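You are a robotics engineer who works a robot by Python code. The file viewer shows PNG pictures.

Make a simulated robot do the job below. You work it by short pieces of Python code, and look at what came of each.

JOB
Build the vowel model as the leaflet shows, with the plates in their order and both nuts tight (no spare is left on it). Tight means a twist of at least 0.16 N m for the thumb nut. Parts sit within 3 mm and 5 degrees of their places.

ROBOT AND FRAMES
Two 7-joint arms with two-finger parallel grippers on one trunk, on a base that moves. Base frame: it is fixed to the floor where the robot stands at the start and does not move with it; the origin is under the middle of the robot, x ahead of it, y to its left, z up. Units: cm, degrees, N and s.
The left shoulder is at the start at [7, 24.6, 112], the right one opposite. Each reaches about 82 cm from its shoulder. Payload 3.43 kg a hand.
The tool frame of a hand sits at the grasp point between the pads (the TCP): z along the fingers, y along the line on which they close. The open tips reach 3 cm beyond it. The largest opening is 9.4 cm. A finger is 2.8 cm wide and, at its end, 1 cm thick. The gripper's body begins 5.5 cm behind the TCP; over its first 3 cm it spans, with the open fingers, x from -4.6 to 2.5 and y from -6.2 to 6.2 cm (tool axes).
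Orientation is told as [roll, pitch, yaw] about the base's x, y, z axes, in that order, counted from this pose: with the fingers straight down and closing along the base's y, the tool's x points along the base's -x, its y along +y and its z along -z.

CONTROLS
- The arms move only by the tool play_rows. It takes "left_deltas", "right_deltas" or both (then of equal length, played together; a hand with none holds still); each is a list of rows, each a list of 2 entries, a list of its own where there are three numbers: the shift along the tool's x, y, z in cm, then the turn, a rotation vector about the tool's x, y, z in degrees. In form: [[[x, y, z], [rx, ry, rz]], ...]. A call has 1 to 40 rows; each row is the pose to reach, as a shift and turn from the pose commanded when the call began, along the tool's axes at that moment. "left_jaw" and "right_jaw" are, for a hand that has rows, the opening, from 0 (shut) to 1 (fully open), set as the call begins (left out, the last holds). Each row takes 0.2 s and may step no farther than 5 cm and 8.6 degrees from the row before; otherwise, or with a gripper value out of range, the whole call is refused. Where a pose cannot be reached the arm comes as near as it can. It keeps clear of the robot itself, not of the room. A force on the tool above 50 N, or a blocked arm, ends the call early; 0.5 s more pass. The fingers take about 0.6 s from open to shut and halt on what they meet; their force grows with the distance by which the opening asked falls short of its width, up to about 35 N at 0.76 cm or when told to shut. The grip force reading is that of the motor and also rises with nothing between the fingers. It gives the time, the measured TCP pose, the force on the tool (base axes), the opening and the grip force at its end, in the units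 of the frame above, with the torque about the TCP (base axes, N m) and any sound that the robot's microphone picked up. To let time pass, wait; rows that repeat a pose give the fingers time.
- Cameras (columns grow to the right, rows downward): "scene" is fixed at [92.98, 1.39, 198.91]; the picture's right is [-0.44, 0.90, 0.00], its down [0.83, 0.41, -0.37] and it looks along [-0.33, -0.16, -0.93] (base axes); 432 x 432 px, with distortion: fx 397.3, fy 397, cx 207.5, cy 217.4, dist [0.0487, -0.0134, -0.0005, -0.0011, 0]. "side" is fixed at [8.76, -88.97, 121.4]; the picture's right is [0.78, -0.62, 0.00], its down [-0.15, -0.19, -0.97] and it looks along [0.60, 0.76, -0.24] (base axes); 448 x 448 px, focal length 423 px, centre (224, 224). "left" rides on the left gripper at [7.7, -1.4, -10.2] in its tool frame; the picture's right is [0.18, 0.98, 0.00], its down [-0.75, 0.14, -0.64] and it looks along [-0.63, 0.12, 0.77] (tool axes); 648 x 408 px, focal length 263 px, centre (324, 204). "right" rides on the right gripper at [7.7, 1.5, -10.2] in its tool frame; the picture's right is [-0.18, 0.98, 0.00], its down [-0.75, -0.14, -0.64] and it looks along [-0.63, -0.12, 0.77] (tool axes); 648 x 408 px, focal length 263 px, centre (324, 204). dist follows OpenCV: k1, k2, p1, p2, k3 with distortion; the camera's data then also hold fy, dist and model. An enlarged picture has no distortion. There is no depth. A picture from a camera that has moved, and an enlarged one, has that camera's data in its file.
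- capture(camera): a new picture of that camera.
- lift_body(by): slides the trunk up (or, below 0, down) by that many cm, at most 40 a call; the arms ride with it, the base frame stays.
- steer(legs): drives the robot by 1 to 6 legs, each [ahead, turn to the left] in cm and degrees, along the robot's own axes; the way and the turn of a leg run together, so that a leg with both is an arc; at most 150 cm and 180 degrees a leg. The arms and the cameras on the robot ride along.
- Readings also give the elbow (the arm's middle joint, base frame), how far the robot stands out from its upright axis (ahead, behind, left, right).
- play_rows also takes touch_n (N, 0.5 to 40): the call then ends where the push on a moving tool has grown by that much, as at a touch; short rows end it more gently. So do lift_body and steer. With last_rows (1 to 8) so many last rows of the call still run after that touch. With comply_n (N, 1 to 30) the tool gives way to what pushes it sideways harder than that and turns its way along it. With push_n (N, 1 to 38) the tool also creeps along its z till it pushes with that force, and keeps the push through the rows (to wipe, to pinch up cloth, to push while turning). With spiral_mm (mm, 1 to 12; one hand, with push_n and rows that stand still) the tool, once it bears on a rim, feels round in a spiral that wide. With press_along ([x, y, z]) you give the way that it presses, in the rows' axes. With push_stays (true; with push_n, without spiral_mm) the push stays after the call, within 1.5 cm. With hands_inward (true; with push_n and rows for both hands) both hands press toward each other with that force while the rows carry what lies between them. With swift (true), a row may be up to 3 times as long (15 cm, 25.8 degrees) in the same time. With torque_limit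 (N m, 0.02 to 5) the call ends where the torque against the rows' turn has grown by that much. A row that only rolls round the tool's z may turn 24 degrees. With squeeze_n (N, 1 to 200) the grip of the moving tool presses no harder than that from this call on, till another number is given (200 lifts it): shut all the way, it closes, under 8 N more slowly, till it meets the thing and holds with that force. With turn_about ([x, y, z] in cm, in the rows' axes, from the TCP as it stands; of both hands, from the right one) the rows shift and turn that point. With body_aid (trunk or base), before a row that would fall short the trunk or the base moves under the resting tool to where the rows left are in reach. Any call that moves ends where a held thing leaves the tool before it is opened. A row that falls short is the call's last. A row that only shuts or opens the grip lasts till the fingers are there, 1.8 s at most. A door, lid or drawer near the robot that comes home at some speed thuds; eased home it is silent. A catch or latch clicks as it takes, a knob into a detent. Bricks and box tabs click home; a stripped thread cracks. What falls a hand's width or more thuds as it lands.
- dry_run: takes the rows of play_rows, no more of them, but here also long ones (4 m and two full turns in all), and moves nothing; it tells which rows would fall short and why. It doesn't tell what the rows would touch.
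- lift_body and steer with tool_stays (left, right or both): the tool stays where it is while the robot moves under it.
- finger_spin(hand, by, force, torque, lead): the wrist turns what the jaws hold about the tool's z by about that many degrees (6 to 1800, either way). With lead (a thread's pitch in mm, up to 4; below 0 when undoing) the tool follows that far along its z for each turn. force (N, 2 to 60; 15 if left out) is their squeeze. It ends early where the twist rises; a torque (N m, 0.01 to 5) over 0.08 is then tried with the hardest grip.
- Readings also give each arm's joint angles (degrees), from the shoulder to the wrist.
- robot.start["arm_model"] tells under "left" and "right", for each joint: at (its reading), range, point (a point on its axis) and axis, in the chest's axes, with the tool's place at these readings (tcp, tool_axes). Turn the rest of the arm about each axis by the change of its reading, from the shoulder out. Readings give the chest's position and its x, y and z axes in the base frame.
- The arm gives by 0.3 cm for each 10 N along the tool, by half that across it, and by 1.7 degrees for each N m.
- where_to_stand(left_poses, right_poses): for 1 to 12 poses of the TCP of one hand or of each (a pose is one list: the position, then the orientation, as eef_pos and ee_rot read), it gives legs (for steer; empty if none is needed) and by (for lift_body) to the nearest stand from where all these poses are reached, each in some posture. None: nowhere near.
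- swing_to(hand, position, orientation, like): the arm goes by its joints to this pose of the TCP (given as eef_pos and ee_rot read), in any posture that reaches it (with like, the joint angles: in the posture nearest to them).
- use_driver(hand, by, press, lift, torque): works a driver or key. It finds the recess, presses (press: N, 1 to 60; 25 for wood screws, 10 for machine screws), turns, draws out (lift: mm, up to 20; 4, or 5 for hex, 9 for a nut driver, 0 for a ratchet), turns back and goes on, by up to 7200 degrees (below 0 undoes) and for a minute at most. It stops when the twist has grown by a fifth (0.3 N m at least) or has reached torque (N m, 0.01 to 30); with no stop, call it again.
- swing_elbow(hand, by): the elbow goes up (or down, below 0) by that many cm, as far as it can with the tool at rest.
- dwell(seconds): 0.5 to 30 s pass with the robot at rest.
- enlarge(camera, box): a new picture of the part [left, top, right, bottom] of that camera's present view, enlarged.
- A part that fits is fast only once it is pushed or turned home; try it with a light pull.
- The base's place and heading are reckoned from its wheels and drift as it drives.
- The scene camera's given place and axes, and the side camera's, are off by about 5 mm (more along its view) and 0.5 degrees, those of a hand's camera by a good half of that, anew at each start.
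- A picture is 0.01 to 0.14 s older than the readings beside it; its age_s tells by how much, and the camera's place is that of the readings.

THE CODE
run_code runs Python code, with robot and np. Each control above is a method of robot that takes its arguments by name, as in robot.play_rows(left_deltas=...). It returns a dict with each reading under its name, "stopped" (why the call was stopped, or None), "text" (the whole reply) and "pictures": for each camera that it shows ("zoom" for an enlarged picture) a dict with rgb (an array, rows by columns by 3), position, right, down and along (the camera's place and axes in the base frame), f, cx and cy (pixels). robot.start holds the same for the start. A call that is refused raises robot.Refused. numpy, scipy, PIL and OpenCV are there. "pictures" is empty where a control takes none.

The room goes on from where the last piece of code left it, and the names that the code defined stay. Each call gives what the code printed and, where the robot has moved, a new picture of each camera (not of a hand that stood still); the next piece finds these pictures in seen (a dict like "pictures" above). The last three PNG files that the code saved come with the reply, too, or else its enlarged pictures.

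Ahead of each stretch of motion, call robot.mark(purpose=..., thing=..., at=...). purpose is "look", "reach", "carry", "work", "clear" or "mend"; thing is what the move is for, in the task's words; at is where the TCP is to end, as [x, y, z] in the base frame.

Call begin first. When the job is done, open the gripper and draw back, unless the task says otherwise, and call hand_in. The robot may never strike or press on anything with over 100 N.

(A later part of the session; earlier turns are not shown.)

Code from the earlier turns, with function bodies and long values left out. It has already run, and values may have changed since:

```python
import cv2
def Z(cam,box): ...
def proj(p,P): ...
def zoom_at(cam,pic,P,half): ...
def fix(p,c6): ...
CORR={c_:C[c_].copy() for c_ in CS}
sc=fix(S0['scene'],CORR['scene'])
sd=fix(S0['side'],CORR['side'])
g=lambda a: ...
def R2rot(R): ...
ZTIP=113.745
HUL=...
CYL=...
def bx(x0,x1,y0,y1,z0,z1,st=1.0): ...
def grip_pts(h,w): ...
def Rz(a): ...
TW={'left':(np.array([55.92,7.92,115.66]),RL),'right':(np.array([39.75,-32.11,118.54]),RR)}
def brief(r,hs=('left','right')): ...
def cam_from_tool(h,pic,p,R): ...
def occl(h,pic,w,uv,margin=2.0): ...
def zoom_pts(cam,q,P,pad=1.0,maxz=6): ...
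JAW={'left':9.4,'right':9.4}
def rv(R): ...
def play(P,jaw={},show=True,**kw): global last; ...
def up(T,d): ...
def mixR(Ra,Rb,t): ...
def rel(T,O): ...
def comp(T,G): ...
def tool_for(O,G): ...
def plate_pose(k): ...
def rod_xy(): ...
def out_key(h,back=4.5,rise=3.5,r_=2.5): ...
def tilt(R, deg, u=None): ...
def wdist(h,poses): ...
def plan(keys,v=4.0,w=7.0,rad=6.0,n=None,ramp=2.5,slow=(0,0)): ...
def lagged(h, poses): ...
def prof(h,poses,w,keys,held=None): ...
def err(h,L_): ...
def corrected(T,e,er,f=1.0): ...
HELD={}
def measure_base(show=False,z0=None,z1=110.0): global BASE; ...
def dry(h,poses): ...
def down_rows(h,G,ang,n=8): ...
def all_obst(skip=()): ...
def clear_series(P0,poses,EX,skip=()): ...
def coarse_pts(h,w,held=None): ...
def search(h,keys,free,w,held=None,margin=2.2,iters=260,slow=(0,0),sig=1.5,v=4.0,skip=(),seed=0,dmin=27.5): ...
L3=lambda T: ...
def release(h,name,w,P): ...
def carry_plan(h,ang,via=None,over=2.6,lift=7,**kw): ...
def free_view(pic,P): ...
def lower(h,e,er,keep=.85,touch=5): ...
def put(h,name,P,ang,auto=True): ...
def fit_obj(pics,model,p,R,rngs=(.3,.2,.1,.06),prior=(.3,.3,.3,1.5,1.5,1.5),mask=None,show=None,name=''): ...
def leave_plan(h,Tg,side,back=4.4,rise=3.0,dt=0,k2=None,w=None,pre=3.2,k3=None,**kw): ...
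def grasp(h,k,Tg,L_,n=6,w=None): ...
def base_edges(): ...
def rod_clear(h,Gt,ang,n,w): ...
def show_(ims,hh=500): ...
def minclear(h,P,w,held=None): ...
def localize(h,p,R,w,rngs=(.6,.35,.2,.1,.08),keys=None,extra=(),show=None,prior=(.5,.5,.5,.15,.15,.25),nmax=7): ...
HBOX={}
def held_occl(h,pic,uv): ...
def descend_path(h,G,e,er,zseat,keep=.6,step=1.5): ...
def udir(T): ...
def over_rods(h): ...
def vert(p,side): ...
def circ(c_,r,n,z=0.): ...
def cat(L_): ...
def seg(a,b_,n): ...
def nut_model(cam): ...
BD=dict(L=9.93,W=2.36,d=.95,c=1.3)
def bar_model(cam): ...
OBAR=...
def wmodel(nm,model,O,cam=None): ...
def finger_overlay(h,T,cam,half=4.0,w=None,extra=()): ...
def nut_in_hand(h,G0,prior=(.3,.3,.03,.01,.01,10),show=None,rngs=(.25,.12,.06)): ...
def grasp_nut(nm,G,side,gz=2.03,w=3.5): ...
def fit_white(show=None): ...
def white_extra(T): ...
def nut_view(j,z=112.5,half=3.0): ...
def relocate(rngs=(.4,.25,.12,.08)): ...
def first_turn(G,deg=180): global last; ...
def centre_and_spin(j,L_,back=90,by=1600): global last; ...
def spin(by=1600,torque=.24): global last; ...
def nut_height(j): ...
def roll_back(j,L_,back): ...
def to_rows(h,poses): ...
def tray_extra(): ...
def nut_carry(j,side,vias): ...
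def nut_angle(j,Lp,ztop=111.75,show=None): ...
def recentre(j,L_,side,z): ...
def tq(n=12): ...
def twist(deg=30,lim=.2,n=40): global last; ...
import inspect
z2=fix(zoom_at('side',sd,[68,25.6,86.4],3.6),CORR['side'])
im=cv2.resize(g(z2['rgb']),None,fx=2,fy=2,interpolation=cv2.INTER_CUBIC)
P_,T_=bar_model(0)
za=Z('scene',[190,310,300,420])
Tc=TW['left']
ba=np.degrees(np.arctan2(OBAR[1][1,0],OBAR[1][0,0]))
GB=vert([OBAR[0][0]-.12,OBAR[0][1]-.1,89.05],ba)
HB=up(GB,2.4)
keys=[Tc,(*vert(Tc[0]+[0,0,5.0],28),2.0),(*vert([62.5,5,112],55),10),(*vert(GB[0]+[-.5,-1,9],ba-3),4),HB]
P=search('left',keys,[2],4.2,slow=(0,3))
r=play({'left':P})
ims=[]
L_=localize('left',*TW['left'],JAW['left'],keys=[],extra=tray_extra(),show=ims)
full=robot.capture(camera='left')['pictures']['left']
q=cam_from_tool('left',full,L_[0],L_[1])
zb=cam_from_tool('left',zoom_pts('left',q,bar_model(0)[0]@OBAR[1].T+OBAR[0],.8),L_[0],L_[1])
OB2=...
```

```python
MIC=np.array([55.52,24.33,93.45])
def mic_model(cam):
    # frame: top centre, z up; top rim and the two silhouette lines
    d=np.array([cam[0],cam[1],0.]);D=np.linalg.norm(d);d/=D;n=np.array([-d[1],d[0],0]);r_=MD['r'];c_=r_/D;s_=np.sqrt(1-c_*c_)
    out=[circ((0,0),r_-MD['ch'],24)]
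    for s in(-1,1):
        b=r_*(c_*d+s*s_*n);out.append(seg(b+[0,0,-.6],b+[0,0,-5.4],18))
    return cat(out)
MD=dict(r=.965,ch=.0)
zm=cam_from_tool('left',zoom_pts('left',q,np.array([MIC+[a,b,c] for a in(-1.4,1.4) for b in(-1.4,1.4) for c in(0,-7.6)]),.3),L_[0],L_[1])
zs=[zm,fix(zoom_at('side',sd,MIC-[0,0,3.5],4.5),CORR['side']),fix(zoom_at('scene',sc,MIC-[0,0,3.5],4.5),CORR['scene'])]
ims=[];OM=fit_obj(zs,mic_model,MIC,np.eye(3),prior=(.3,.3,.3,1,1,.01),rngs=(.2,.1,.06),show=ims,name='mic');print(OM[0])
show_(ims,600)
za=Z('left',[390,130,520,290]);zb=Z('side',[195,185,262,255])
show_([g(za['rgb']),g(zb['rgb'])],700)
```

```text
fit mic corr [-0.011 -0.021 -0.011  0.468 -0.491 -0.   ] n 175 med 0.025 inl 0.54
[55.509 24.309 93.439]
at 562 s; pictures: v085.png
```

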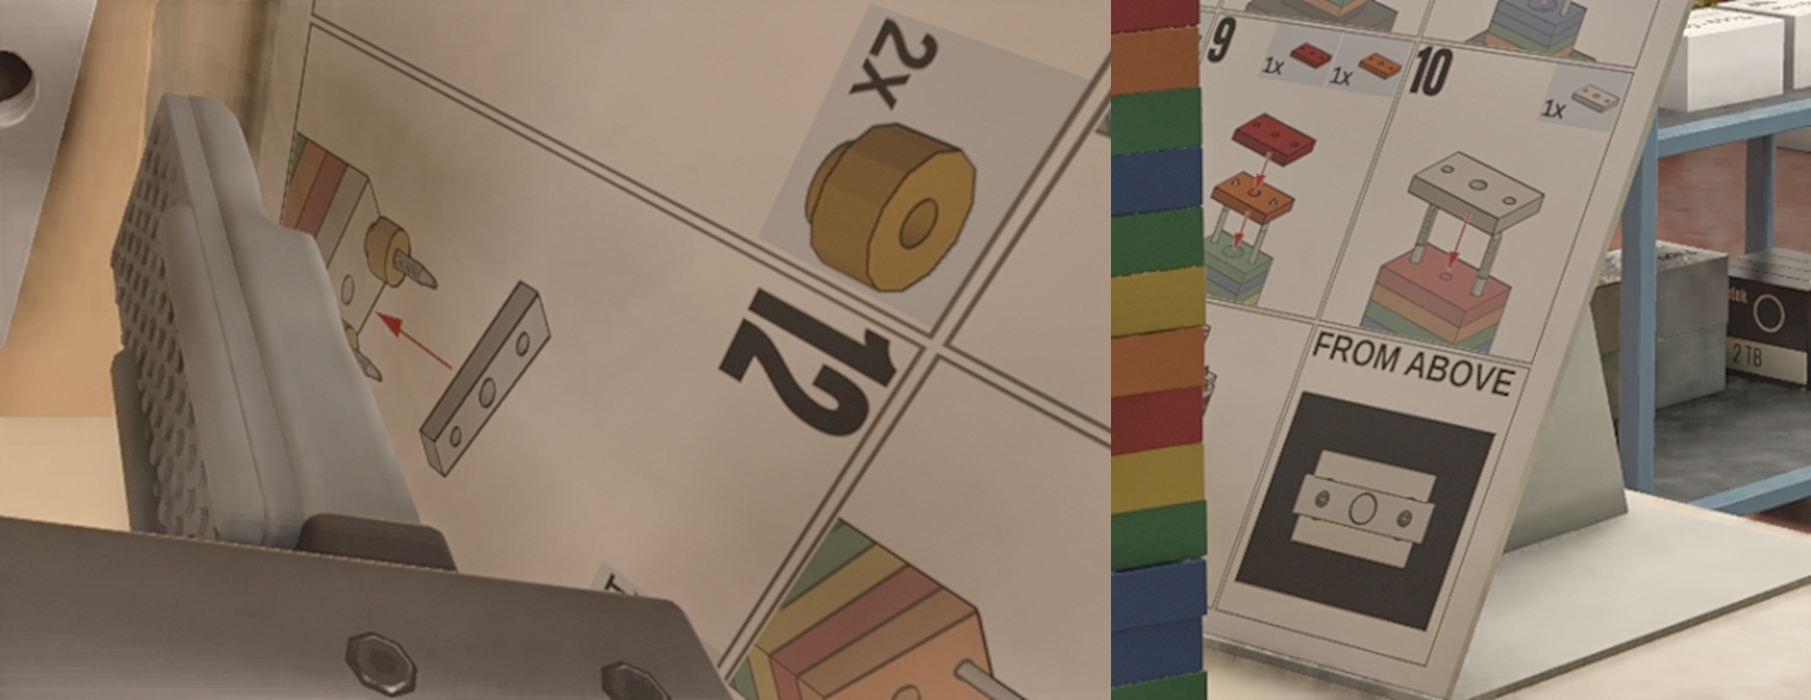

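```python
Tt=vert([*OB2[0][:2],89.03],np.degrees(np.arctan2(OB2[1][1,0],OB2[1][0,0])))
T0=TW['left'];T1=(T0[0]+Tt[0]-L_[0],Tt[1]@L_[1].T@T0[1])
P=plan([T0,T1],v=1.2);print(len(P))
robot.mark(purpose='reach',thing='bar',at=L3(T1))
r=play({'left':P},jaw={'left':3.6},show=False);brief(r,['left'])
r=play({'left':[T1]},jaw={'left':0})
HUL.pop('bar')
Lg=(Tt[0],Tt[1]);G0=rel(Lg,OB2);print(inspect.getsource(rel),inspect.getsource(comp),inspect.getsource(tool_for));print(G0)
def bar_in_hand(G0,prior=(.2,.2,.1,1,1,1),show=None,rngs=(.25,.12,.06)):
    h='left';full=robot.capture(camera=h)['pictures'][h];q=cam_from_tool(h,full,np.zeros(3),np.eye(3))
    z=cam_from_tool(h,zoom_pts(h,q,bar_model(0)[0]@G0[1].T+G0[0],1.0),np.zeros(3),np.eye(3))
    return fit_obj([z],bar_model,*G0,prior=prior,rngs=rngs,mask=lambda i,q,uv:occl(h,q,JAW[h]+.15,uv,margin=.3),show=show,name='bar')
ims=[];G=bar_in_hand(G0,show=ims);print(G);show_(ims,600)
```

```text
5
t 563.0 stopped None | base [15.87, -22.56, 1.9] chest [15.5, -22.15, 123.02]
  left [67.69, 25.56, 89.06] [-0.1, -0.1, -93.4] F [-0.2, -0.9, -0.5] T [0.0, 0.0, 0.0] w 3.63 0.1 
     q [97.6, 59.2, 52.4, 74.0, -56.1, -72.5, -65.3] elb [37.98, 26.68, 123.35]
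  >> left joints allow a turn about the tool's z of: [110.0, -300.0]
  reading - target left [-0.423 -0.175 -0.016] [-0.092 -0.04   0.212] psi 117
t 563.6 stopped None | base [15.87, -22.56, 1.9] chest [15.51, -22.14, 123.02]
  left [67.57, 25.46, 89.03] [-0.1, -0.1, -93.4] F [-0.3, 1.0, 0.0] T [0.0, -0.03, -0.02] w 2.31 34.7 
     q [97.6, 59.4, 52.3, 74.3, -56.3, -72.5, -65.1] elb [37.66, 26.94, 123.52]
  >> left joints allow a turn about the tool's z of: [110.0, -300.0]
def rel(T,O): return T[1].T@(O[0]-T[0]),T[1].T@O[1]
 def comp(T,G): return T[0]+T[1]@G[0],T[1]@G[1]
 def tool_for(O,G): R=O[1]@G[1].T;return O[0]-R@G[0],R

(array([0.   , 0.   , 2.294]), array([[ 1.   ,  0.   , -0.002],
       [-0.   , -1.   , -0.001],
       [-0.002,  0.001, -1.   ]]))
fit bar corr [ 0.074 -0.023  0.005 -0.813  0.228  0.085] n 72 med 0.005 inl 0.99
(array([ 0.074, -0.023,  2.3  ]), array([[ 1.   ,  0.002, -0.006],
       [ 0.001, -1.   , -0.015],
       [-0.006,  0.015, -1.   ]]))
at 564 s; pictures: scene, left, side, v086.png
```

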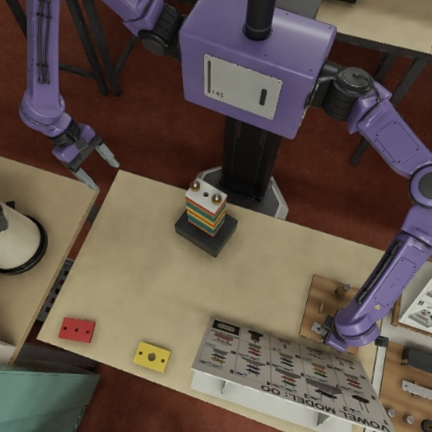

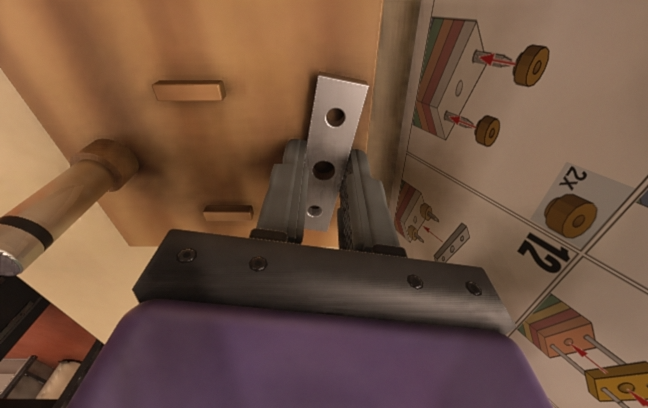

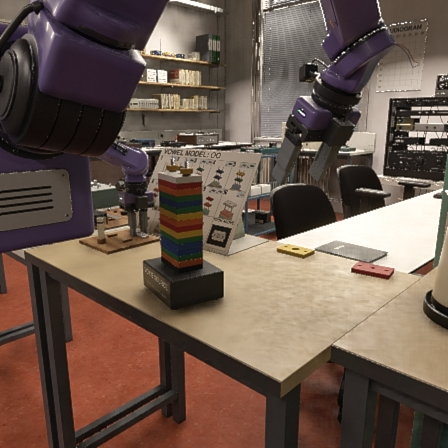

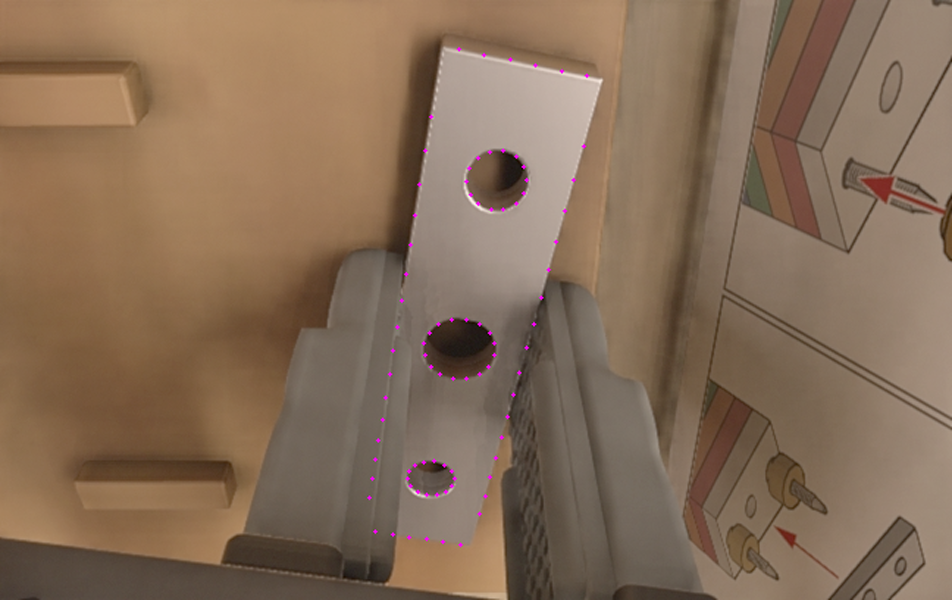

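```python
G=(G[0],G0[1]@np.eye(3)) if False else G
HELD['left']=('bar',G);HBOX['bar']=bx(-5.0,5.0,-1.2,1.2,-.85,0,9)
held=HBOX['bar']@G[1].T+G[0]
BT=0.85;rc=(rod_xy()[0]+rod_xy()[1])/2;ra=np.degrees(np.arctan2(*(rod_xy()[1]-rod_xy()[0])[::-1]));print(rc,ra)
OT=(np.array([*rc,ZTIP+BT+.8]),Rz(ra));Gv=(G[0],np.diag([1.,-1,-1]))
TH=tool_for(OT,Gv);TH=(TH[0]-[.10,.12,0.0],TH[1]);Tc=TW['left']
keys=[Tc,(Tc[0]+[-.3,-.3,9],Tc[1],5),(*vert([61,2,117],84),10),(TH[0]+[.3,2.0,3.2],TH[1],3),TH]
P=search('left',keys,[2],2.4,held=held,slow=(0,3));dry('left',P);minclear('left',P,2.4,held)
for p in P: print(np.round(p[0],1),end=' | ')
```

```text
[ 55.148 -18.286] 82.32
search pen 0.00 rows 19 wd 40..53
   rodR [43.4, 43.4, 43.0, 41.5, 38.8, 35.7, 32.5, 29.4, 26.1, 22.8, 19.3, 15.7, 12.0, 8.4, 5.2, 3.2, 2.4, 2.0, 1.9]
   rodL [37.1, 37.0, 36.6, 35.1, 32.5, 29.4, 26.2, 23.0, 19.8, 16.5, 13.0, 9.4, 5.7, 2.5, 2.1, 3.1, 2.6, 2.2, 1.9]
{'leaflet': 3.2, 'table': 1.0, 'tray': 0.0, 'ribA': 2.5, 'ribB': 2.3, 'rodR': 1.9, 'rodL': 1.9, 'nutA': 3.0, 'nutB': 3.0}
[68.  25.6 89.6] | [67.9 25.5 92.2] | [67.7 25.  96. ] | [67.1 23.1 99.4] | [ 66.2  20.2 102. ] | [ 65.3  17.1 104.3] | [ 64.5  14.  106.7] | [ 63.6  11.  109. ] | [ 62.7   7.9 111.3] | [ 61.7   4.6 113.4] | [ 60.7   1.2 115.2] | [ 59.7  -2.3 116.8] | [ 58.6  -5.9 118. ] | [ 57.5  -9.6 119. ] | [ 56.3 -13.3 120. ] | [ 55.4 -16.5 119.9] | [ 55.2 -17.8 118.7] | [ 55.1 -18.4 117.9] | [ 55.1 -18.5 117.7] |
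at 564 s; pictures: scene, side
```

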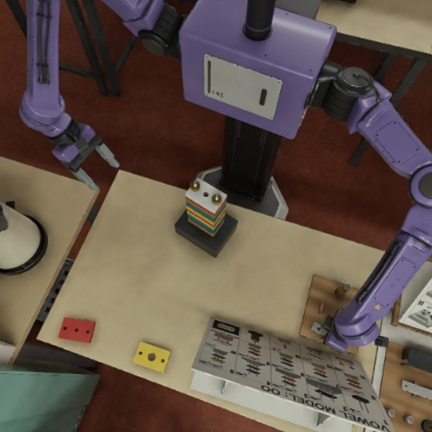

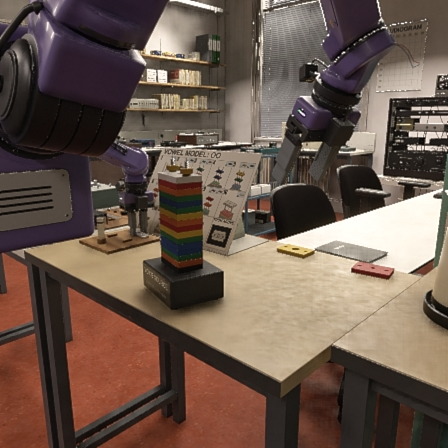

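```python
robot.mark(purpose='carry',thing='bar',at=[float(rc[0]),float(rc[1]),114.85])
r=play({'left':P})
ims=[];G=bar_in_hand(G,show=ims);HELD['left']=('bar',G);print(G)
L_=relocate();O=comp(L_,G)
print('bar',O[0],np.degrees(np.arctan2(O[1][1,0],O[1][0,0])),O[1][:,2])
for s,j in((-1,0),(1,1)): print('hole-rod',(O[0]+O[1]@[s*3.195,0,-BT])-[*rod_xy()[j],ZTIP])
zs=fix(zoom_at('side',sd,[*rc,114],4.5),CORR['side']);im=g(zs['rgb']).copy()
for u in proj(zs,bar_model(0)[0]@O[1].T+O[0]): cv2.circle(im,tuple(np.round(u).astype(int)),1,(255,0,255),-1)
show_(ims+[im],600)
```

```text
reading - target left [-0.401 -0.048  0.095] [0.   0.   0.28] psi 127
t 567.9 stopped None | base [15.87, -22.56, 1.9] chest [15.72, -22.3, 122.86]
  left [54.66, -18.53, 117.79] [0.0, 0.0, -97.4] F [-0.1, -0.1, -0.4] T [-0.01, -0.01, -0.01] w 2.31 34.9 
     q [135.8, 22.7, 68.1, 108.3, -22.4, -93.0, 1.1] elb [41.38, 11.95, 141.64]
  >> left joints allow a turn about the tool's z of: [230.0, -210.0]
fit bar corr [-0.006 -0.008  0.007 -0.042  0.078  0.035] n 71 med 0.008 inl 0.83
(array([ 0.068, -0.031,  2.307]), array([[ 1.   ,  0.002, -0.007],
       [ 0.002, -1.   , -0.015],
       [-0.007,  0.015, -1.   ]]))
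loc left ['y3', 'r2', 'white'] corr [ 0.004  0.073 -0.01   0.154  0.025  0.378] n 240 med 0.011 inl 0.90
  tcp [ 55.065 -18.409 117.684] [ -0.045   0.149 -97.302]
bar [ 55.041 -18.331 115.377] 82.58088207485133 [-0.016 -0.008  1.   ]
hole-rod [-0.079 -0.043  0.751]
hole-rod [-0.107 -0.033  0.814]
at 568 s; pictures: scene, left, side, v087.png
```

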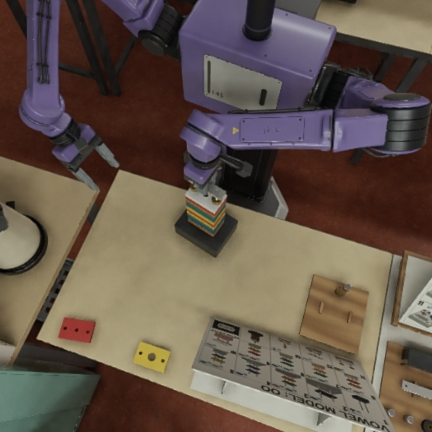

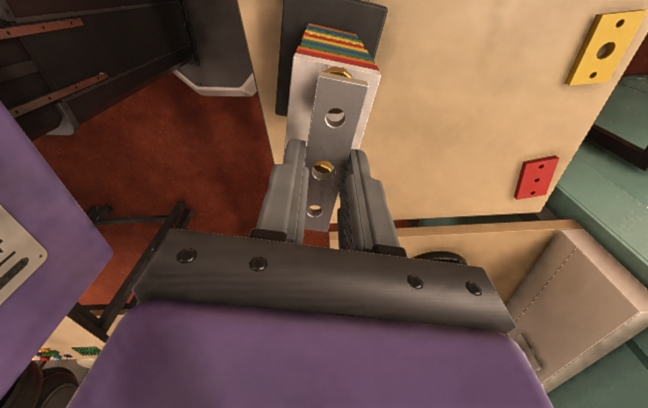

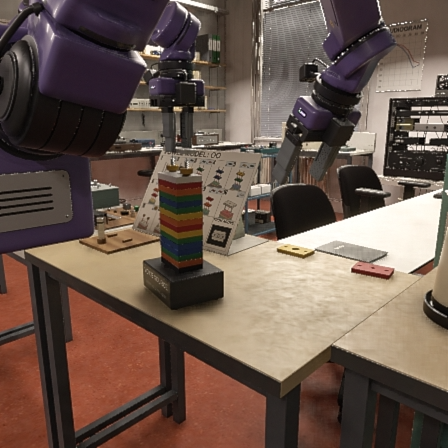

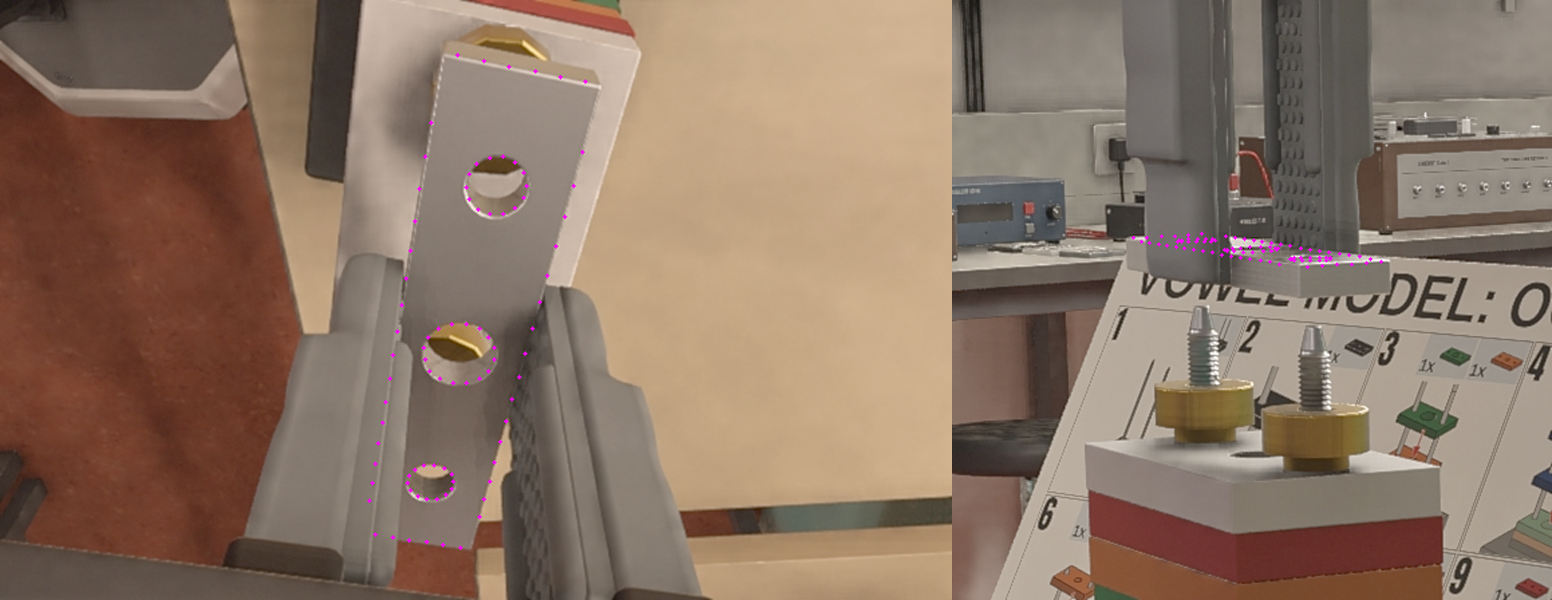

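```python
Ot=(np.array([*rc,O[0][2]]),mixR(Rz(ra),Rz(ra-82.58)@O[1],.35))
Tt=tool_for(Ot,G);T0=TW['left'];T1=(T0[0]+Tt[0]-L_[0],Tt[1]@L_[1].T@T0[1]);print(T1[0]-T0[0],rv(T1[1]@T0[1].T))
dz=O[0][2]-.82-111.75;print(dz)
ds=[.15,.45,.8,1.15,1.5,1.9,2.25,2.5,2.68,2.8,2.9,2.98]
P=[(T0[0]+(T1[0]-T0[0])*min(1,(i+1)/2)-[0,0,d],mixR(T0[1],T1[1],min(1,(i+1)/2))) for i,d in enumerate(ds)]
r=play({'left':P},touch_n=4)
ims=[];G=bar_in_hand(G,show=ims);HELD['left']=('bar',G);print(G)
L_=relocate();O=comp(L_,G);print('bar',O[0],np.degrees(np.arctan2(O[1][1,0],O[1][0,0])),O[1][:,2])
zs=fix(zoom_at('side',sd,[*rc,112],4.0),CORR['side']);show_(ims+[g(zs['rgb'])],600)
```

```text
[0.13  0.056 0.   ] [-0.292  0.59  -0.258]
2.8074820407066454
  pose taken from the reading: left
  reading - target left [-0.321 -0.144  0.235] [0.076 0.045 0.036] psi 127
t 570.9 stopped stopped in row 12 (left hand): the force on the tool changed by as much as was asked; the commanded pose now lies on the row's line, as far along as the tool got | base [15.87, -22.56, 1.9] chest [15.71, -22.28, 122.86]
  left [54.87, -18.57, 114.95] [-0.6, -0.3, -97.9] F [-0.6, 0.8, -0.4] T [0.01, 0.03, 0.03] w 2.31 34.9 
     q [133.3, 22.4, 66.4, 109.8, -26.4, -89.0, -0.1] elb [42.74, 11.81, 141.27]
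  >> left joints allow a turn about the tool's z of: [230.0, -220.0]
  >> stopped in row 12 (left hand): the force on the tool changed by as much as was asked; the commanded pose now lies on the row's line, as far along as the tool got
fit bar corr [-0.005 -0.011 -0.046  0.308 -0.618  0.105] n 70 med 0.016 inl 0.64
(array([ 0.063, -0.043,  2.261]), array([[ 1.   ,  0.004,  0.004],
       [ 0.004, -1.   , -0.01 ],
       [ 0.004,  0.01 , -1.   ]]))
loc left ['r2', 'y3', 'white'] corr [ 0.212  0.155  0.044  0.272 -0.128  0.144] n 206 med 0.009 inl 0.89
  tcp [ 55.243 -18.382 114.857] [ -0.455  -0.082 -97.793]
bar [ 55.191 -18.314 112.597] 81.98666995127476 [-0.001  0.005  1.   ]
at 571 s; pictures: scene, left, side, v088.png
```

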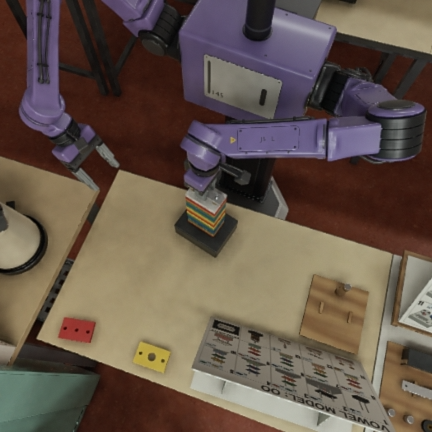

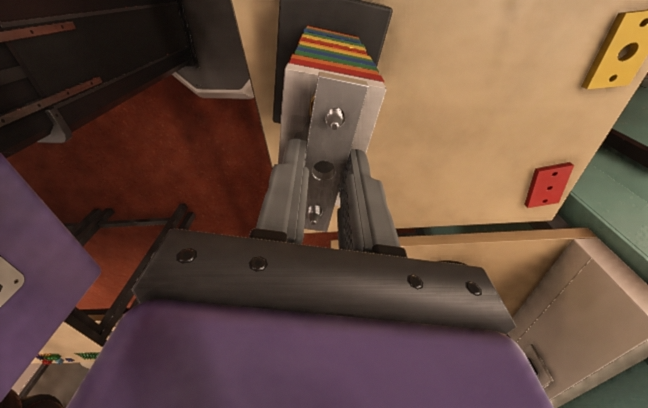

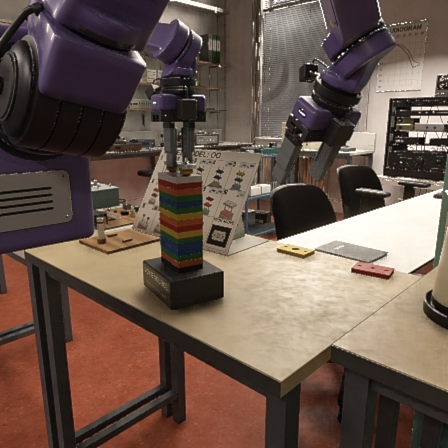

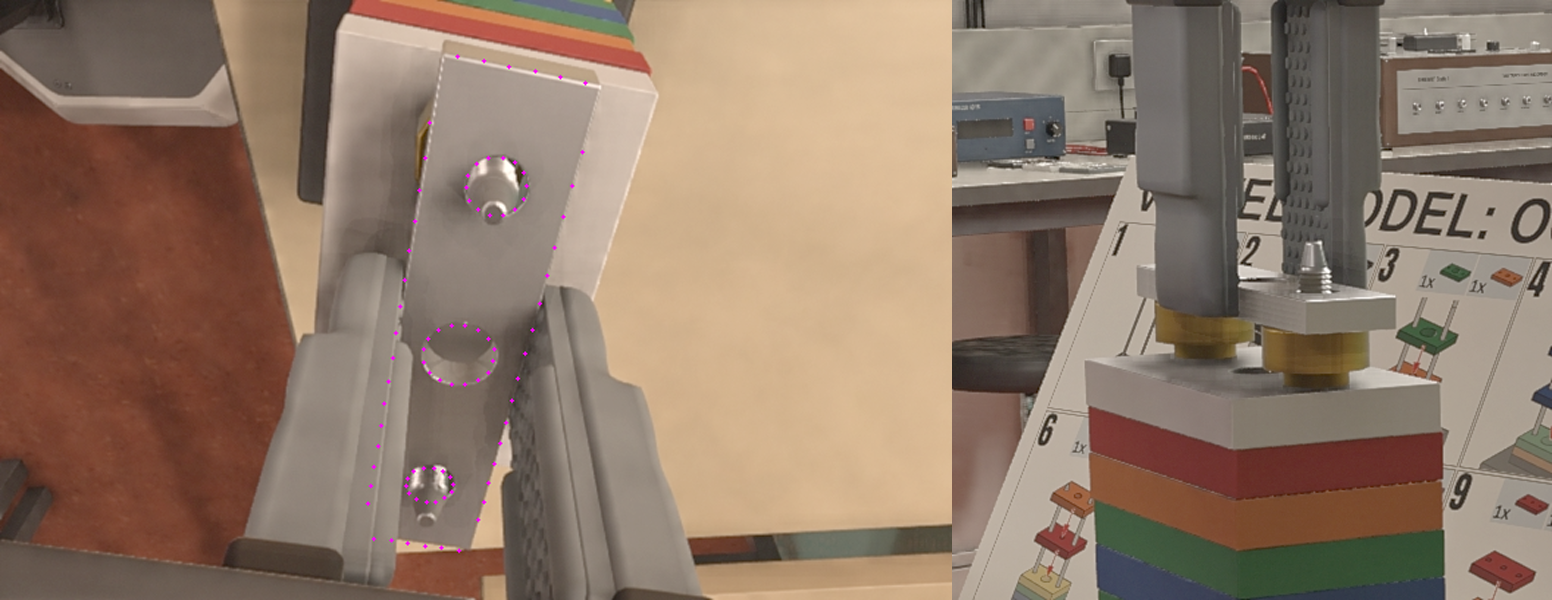

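```python
OBAR2=(np.array([*O[0][:2],112.58]),Rz(82.2))
TW['left']=(L_[0]-[.10,.10,.0],L_[1]);Tc=TW['left']
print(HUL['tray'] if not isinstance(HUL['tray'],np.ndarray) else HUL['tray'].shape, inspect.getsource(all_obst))
CYL['barC']=(float(rc[0]),float(rc[1]),1.19,112.6)
SM=50
GM=vert([OM[0][0]-.02,OM[0][1]-.05,92.5],SM);HM=up(GM,4.8)
keys=[Tc,(Tc[0]+[0,0.2,4.6],Tc[1],2.0),(*vert([55.4,3,116],68),10),(*vert(GM[0]+[0,-1.5,11],SM+3),4),HM]
P=search('left',keys,[2],3.8,slow=(0,3));dry('left',P);minclear('left',P,3.8)
C=clear_series(np.vstack(grip_pts('left',3.8)),[HM,GM],all_obst());print({k:np.round(v,1) for k,v in C.items() if v.min()<6})
for p in P: print(np.round(p[0],1),round(np.degrees(np.arctan2(p[1][1,0],p[1][0,0]))),end=' | ')
```

```text
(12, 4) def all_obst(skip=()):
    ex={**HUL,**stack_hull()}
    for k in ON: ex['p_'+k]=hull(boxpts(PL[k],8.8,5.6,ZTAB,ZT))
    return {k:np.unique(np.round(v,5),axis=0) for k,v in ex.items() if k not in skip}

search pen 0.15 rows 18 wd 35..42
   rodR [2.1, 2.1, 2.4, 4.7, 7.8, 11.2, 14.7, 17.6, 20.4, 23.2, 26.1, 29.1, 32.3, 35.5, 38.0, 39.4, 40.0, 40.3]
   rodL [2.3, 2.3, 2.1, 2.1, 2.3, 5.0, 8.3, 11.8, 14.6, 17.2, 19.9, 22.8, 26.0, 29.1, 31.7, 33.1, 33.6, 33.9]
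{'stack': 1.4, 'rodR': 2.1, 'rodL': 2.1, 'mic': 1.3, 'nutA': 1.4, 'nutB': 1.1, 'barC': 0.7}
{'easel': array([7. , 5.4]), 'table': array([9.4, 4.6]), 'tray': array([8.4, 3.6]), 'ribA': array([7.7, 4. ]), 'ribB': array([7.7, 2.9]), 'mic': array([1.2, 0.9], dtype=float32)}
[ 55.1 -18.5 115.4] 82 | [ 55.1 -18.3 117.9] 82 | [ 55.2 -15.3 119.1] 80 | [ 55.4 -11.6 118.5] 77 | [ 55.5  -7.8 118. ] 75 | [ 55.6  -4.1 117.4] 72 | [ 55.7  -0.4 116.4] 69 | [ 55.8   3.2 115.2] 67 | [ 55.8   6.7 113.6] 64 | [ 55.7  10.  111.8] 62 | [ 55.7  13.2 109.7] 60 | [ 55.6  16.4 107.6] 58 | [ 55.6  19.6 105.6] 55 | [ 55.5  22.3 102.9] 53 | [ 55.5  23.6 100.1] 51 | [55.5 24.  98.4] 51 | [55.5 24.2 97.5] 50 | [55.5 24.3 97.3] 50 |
at 571 s; pictures: scene, side
```

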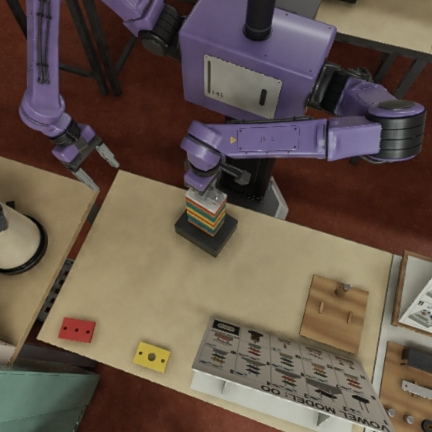

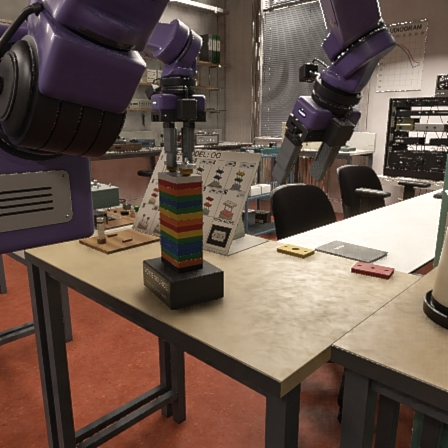

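```python
keys=[Tc,(Tc[0]+[0,0.2,4.6],Tc[1],2.0),(*vert([55.4,3,116],68),10),(*vert(GM[0]+[0,-.2,11.5],SM+2),5),GM]
P=search('left',keys,[2],3.8,slow=(0,4),margin=2.0);ok=dry('left',P);d=minclear('left',P,3.8)
for p in P[-8:]: print(np.round(p[0],1),end=' | ')
if ok and d.get('mic',9)>.7:
    release('left','bar',3.8,P)
    robot.mark(purpose='reach',thing='microphone',at=L3(GM))
    r=play({'left':P})
    def mic_in_hand(G0,prior=(.3,.3,.3,1,1,.01),show=None,rngs=(.3,.15,.08),extra=None):
        h='left';full=robot.capture(camera=h)['pictures'][h];q=cam_from_tool(h,full,np.zeros(3),np.eye(3))
        B=np.array([[a,b,c] for a in(-1.3,1.3) for b in(-1.3,1.3) for c in(0,-7.6)])
        z=cam_from_tool(h,zoom_pts(h,q,B@G0[1].T+G0[0],.6),np.zeros(3),np.eye(3))
        return fit_obj([z],extra or mic_model,*G0,prior=prior,rngs=rngs,mask=lambda i,q,uv:occl(h,q,JAW[h]+.15,uv,margin=.3),show=show,name='mic')
    ims=[];Gm=mic_in_hand(rel(TW['left'],(OM[0],np.eye(3))),prior=(.3,.3,.15,.2,.2,.01),show=ims);print(Gm)
    zs=fix(zoom_at('side',sd,[*rc,112],4.0),CORR['side']);show_(ims+[g(zs['rgb'])],600)
```

```text
search pen 2.43 rows 19 wd 35..42
   rodL [2.3, 2.3, 2.0, 1.9, 2.2, 5.4, 8.9, 12.5, 15.1, 18.0, 21.2, 24.5, 28.0, 31.1, 33.2, 33.8, 33.9, 34.0, 34.0]
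   mic [44.2, 44.4, 43.7, 40.4, 36.8, 33.1, 29.4, 25.8, 22.1, 18.5, 15.1, 11.9, 9.3, 6.3, 2.8, 0.8, 0.8, 0.9, 0.9]
{'tray': 3.7, 'ribA': 4.0, 'ribB': 3.0, 'stack': 1.4, 'rodR': 2.1, 'rodL': 1.9, 'mic': 0.8, 'nutA': 1.4, 'nutB': 1.1, 'barC': 0.7}
[ 55.4  18.5 107.1] | [ 55.5  21.8 104.9] | [ 55.5  23.8 101.5] | [55.5 24.2 97.7] | [55.5 24.2 95.4] | [55.5 24.2 93.7] | [55.5 24.3 92.7] | [55.5 24.3 92.5] |   reading - target left [-0.279 -0.189 -0.26 ] [-0.319  0.398  0.1  ] psi 101
t 575.9 stopped None | base [15.87, -22.56, 1.9] chest [15.67, -22.2, 122.87]
  left [55.21, 24.07, 92.24] [-0.1, -0.5, -129.9] F [0.1, 0.0, -0.8] T [0.01, -0.03, 0.03] w 3.85 0.1 
     q [123.3, 87.9, 37.1, 108.3, -70.4, -84.4, -86.9] elb [24.33, 31.79, 122.64]
  >> left joints allow a turn about the tool's z of: [80.0, -260.0]
fit mic corr [-0.154 -0.042 -0.046  0.09   0.112  0.   ] n 59 med 0.006 inl 0.95
(array([-0.103, -0.059, -0.985]), array([[ 0.643,  0.766, -0.002],
       [ 0.766, -0.643,  0.002],
       [-0.   , -0.003, -1.   ]]))
at 576 s; pictures: scene, left, side, v089.png
```

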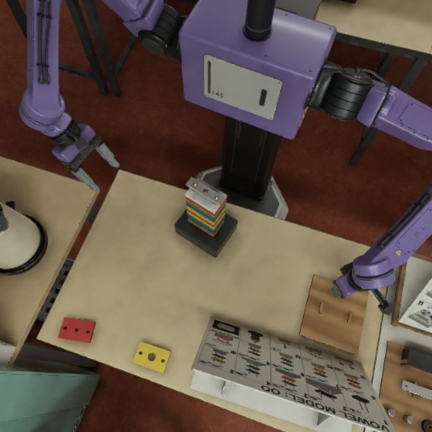

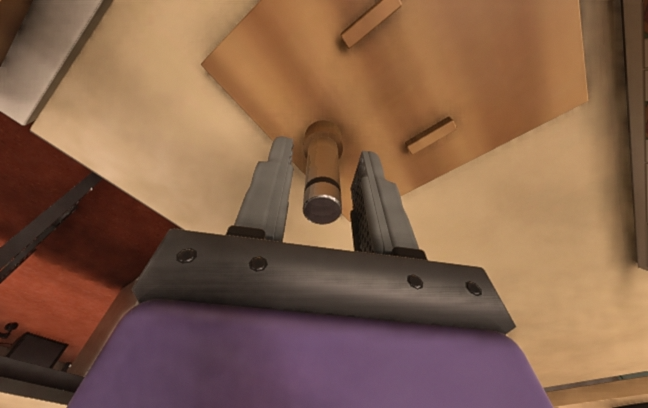

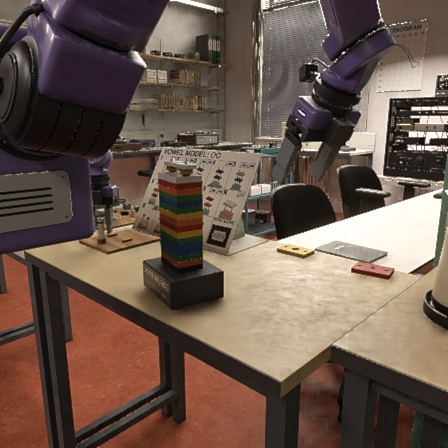

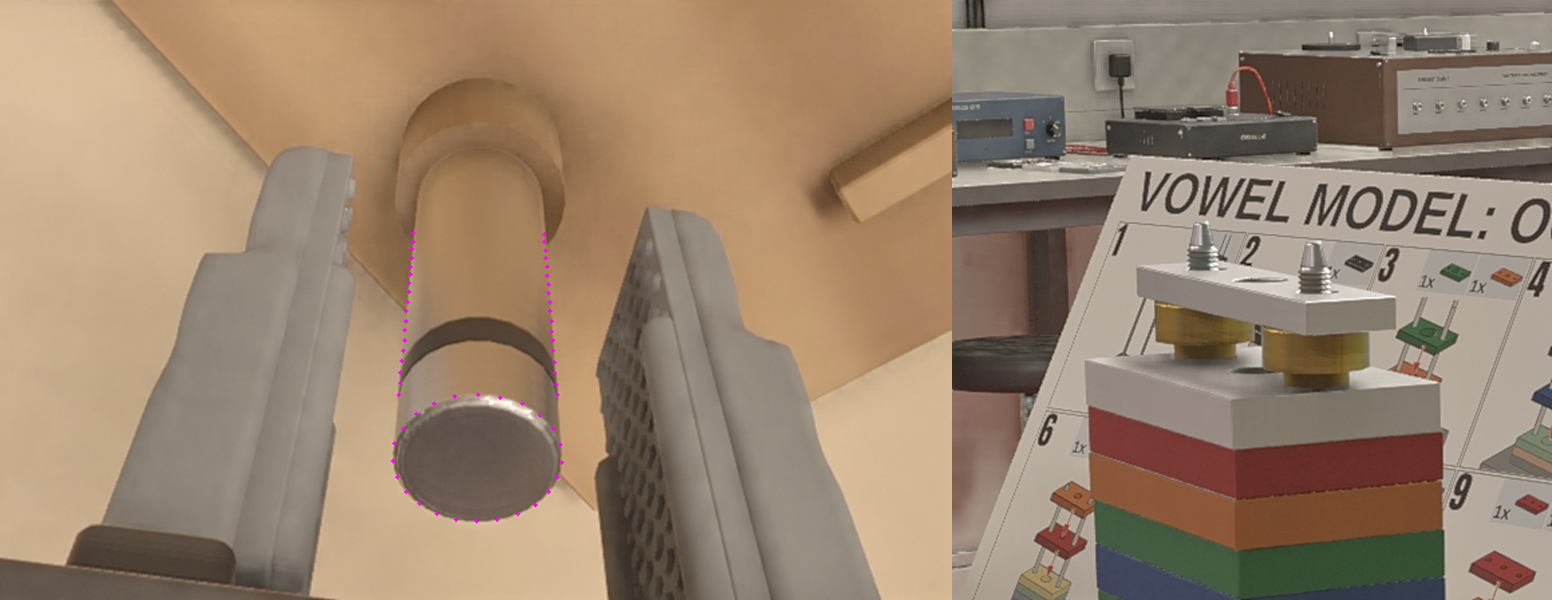

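```python
T0=TW['left'];T1=(T0[0]+T0[1]@[Gm[0][0],Gm[0][1]+.02,0],T0[1])
r=play({'left':[T1]},jaw={'left':0},squeeze_n=18)
CYL.pop('mic')
ims=[];Gm=mic_in_hand((np.array([0,0,Gm[0][2]]),Gm[1]),prior=(.2,.2,.1,.5,.5,.01),show=ims,rngs=(.2,.1,.06));print(Gm)
zs=[fix(zoom_at(c_,p_,[*rc,112.3],5.5),CORR[c_]) for c_,p_ in(('side',sd),('scene',sc))]
OBAR2=fit_obj(zs,bar_model,*OBAR2,prior=(.15,.15,.1,.2,.2,1),rngs=(.2,.1,.06),show=ims,name='bar');print(OBAR2[0],np.degrees(np.arctan2(OBAR2[1][1,0],OBAR2[1][0,0])))
show_(ims,500)
```

```text
reading - target left [-0.293 -0.065 -0.18 ] [-0.319  0.397  0.2  ] psi 101
t 576.9 stopped None | base [15.87, -22.56, 1.9] chest [15.68, -22.19, 122.87]
  left [55.1, 24.14, 92.32] [-0.1, -0.5, -129.8] F [-0.1, -0.6, -0.2] T [-0.02, 0.06, 0.01] w 1.84 15.7 
     q [123.4, 87.9, 37.1, 108.5, -70.4, -84.5, -86.7] elb [24.33, 31.79, 122.64]
  >> left joints allow a turn about the tool's z of: [80.0, -260.0]
fit mic corr [ 0.025  0.151 -0.02   0.234  0.244 -0.   ] n 19 med 0.024 inl 0.53
(array([ 0.025,  0.151, -1.005]), array([[ 0.643,  0.766, -0.006],
       [ 0.766, -0.643,  0.006],
       [ 0.   , -0.008, -1.   ]]))
fit bar corr [ 0.013 -0.043 -0.016 -0.027 -0.327 -0.215] n 176 med 0.013 inl 0.76
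[ 55.205 -18.358 112.564] 81.98511392749732
at 577 s; pictures: scene, left, side, v090.png
```

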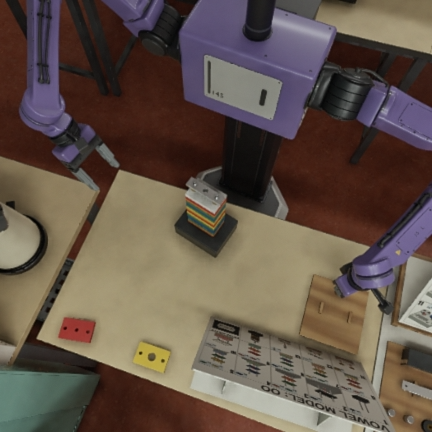

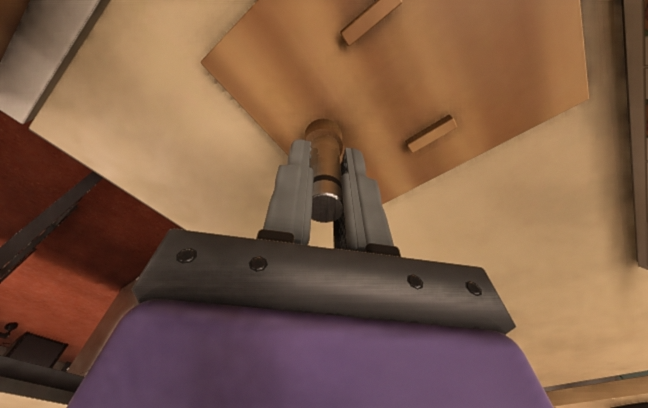

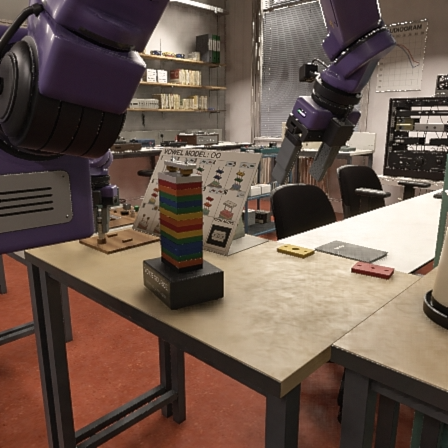

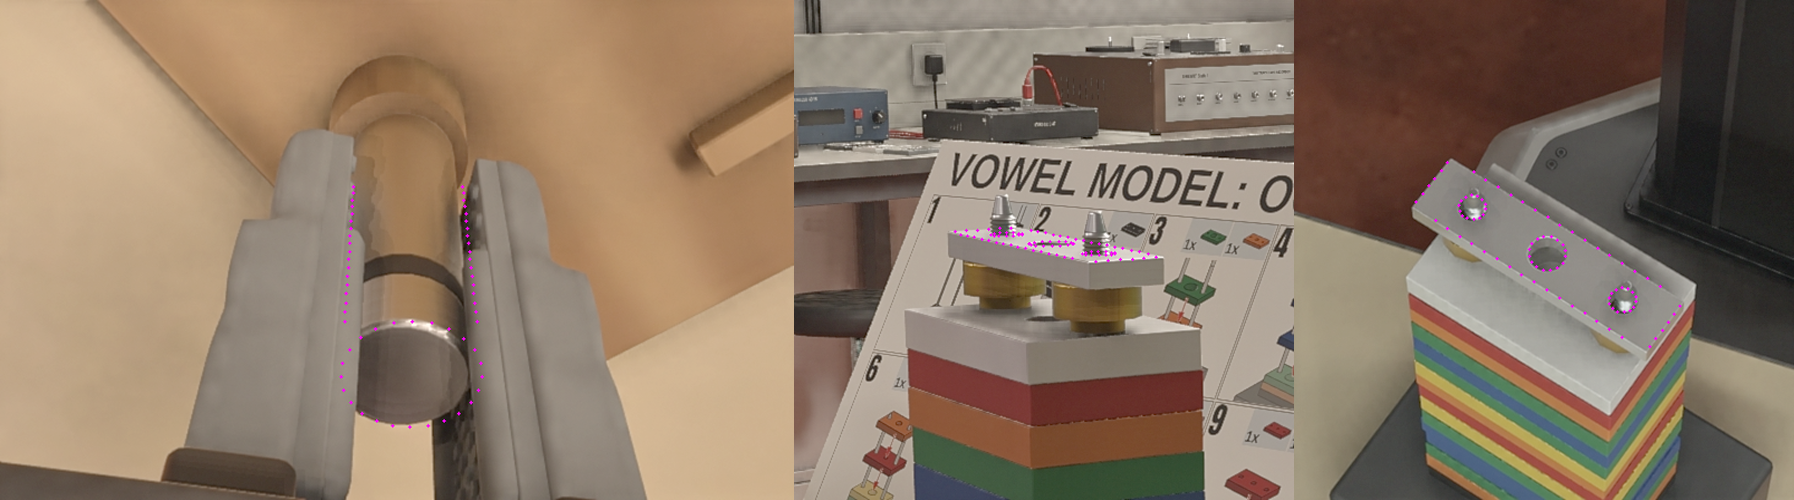

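```python
Gm=(np.array([0.02,-.02,-1.0]),vert([0,0,0],SM)[1].T)
HELD['left']=('mic',Gm);HBOX['mic']=np.array([[np.cos(a)*r_,np.sin(a)*r_,z_] for a in np.linspace(0,2*np.pi,12,endpoint=False) for r_,z_ in((1,0),(1,-3),(1,-5.9),(.65,-7.6))])
held=HBOX['mic']@Gm[1].T+Gm[0]
Tc=TW['left'];TH=tool_for((np.array([*OBAR2[0][:2],112.57+.7+7.6]),np.eye(3)),Gm);TH=(TH[0]-[.04,.08,0],TH[1])
keys=[Tc,(Tc[0]+[0,0,8.5],Tc[1],4.5),(*vert([55.5,2,119],SM),10),(TH[0]+[0,1.0,4.4],TH[1],2.5),TH]
P=search('left',keys,[2],1.9,held=held,slow=(2,3));ok=dry('left',P);d=minclear('left',P,1.9,held)
for p in P: print(np.round(p[0],1),end=' | ')
C=clear_series(held,lagged('left',P),all_obst());print({k:round(float(v.min()),1) for k,v in C.items() if v.min()<4})
```

```text
search pen 0.00 rows 20 wd 35..43
   rodR [40.3, 40.3, 40.3, 39.8, 38.1, 35.4, 32.4, 29.4, 26.6, 23.9, 21.5, 19.2, 16.1, 12.9, 10.1, 7.3, 4.6, 2.8, 2.2, 2.0]
   rodL [33.9, 33.9, 33.9, 33.4, 31.7, 29.0, 26.0, 23.0, 20.2, 17.8, 15.6, 13.0, 9.8, 7.1, 4.4, 2.7, 2.6, 2.1, 2.1, 2.2]
{'table': 1.0, 'tray': 0.0, 'ribA': 3.3, 'ribB': 2.9, 'stack': 2.9, 'rodR': 2.0, 'rodL': 2.1, 'nutA': 2.1, 'nutB': 2.0, 'barC': 0.8}
[55.4 24.2 92.7] | [55.4 24.2 93.8] | [55.4 24.2 96.5] | [ 55.4  23.5 100.2] | [ 55.4  21.2 103.3] | [ 55.4  18.2 105.6] | [ 55.4  15.2 107.9] | [ 55.5  12.1 110.2] | [ 55.5   9.1 112.5] | [ 55.5   6.  114.6] | [ 55.5   2.7 116.6] | [ 55.4  -0.7 118.3] | [ 55.4  -4.2 119.8] | [ 55.3  -7.8 121.1] | [ 55.3 -11.4 122.3] | [ 55.2 -15.  123.5] | [ 55.2 -17.7 122.7] | [ 55.2 -18.2 121. ] | [ 55.2 -18.4 120.1] | [ 55.2 -18.5 119.9] | {'table': 1.0, 'tray': 0.0, 'ribA': 3.6, 'ribB': 3.5, 'stack': 2.9, 'rodR': 2.0, 'rodL': 2.1, 'nutA': 2.1, 'nutB': 2.0, 'barC': 0.8}
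at 577 s; pictures: scene, side
```

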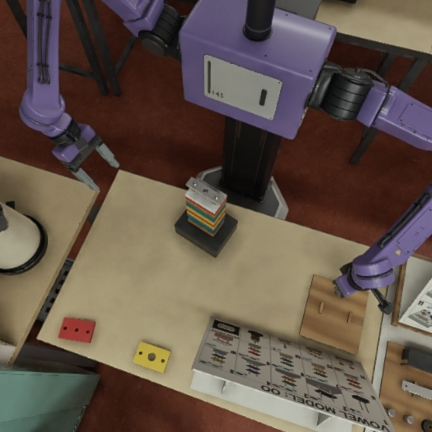

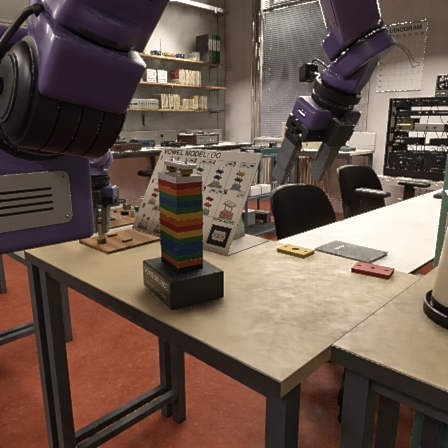

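```python
TH=(TH[0]+[0,0,.5],TH[1]);keys=[Tc,(Tc[0]+[0,0,8.5],Tc[1],4.5),(*vert([55.5,2,119],SM),10),(TH[0]+[0,1.0,4.2],TH[1],2.5),TH]
P=plan(keys,slow=(2,3));ok=dry('left',P);d=minclear('left',P,1.9,held)
if ok and d.get('rodL',9)>1.5:
    robot.mark(purpose='carry',thing='microphone',at=[float(OBAR2[0][0]),float(OBAR2[0][1]),117.5])
    r=play({'left':P})
    L_=localize('left',*TW['left'],JAW['left'],extra=white_extra(TW['left'])+[wmodel('bar',bar_model,OBAR2)],rngs=(.4,.25,.12,.08));print(L_[0],R2rot(L_[1]))
    O=comp(L_,Gm);print(O[0])
    zs=fix(zoom_at('side',sd,[*rc,116.5],5.5),CORR['side']);im=g(zs['rgb']).copy()
    for u in proj(zs,HBOX['mic']@O[1].T+O[0]): cv2.circle(im,tuple(np.round(u).astype(int)),1,(255,0,255),-1)
    z1=Z('left',[270,70,380,230])
    show_([im,g(z1['rgb'])],800)
```

```text
{'table': 1.0, 'tray': 0.0, 'ribA': 3.3, 'ribB': 2.9, 'stack': 3.4, 'rodR': 2.0, 'rodL': 2.2, 'nutA': 2.5, 'nutB': 2.4, 'barC': 1.3}
  reading - target left [-0.317 -0.024  0.23 ] [-0.435  0.104  0.101] psi 126
t 581.3 stopped None | base [15.87, -22.56, 1.9] chest [15.67, -22.32, 122.96]
  left [54.85, -18.49, 120.6] [0.2, -0.4, -129.9] F [-0.3, -0.8, -0.8] T [0.03, 0.04, 0.02] w 1.82 15.7 
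     q [136.8, 23.3, 70.0, 105.8, -18.6, -97.4, -30.8] elb [41.64, 12.36, 142.75]
  >> left joints allow a turn about the tool's z of: [200.0, -240.0]
loc left ['white', 'bar'] corr [ 0.06  -0.108 -0.236 -0.019  0.151  0.183] n 89 med 0.026 inl 0.56
[ 55.227 -18.574 120.134] [  -0.104   -0.111 -129.817]
[ 55.227 -18.546 121.134]
at 581 s; pictures: scene, left, side
```

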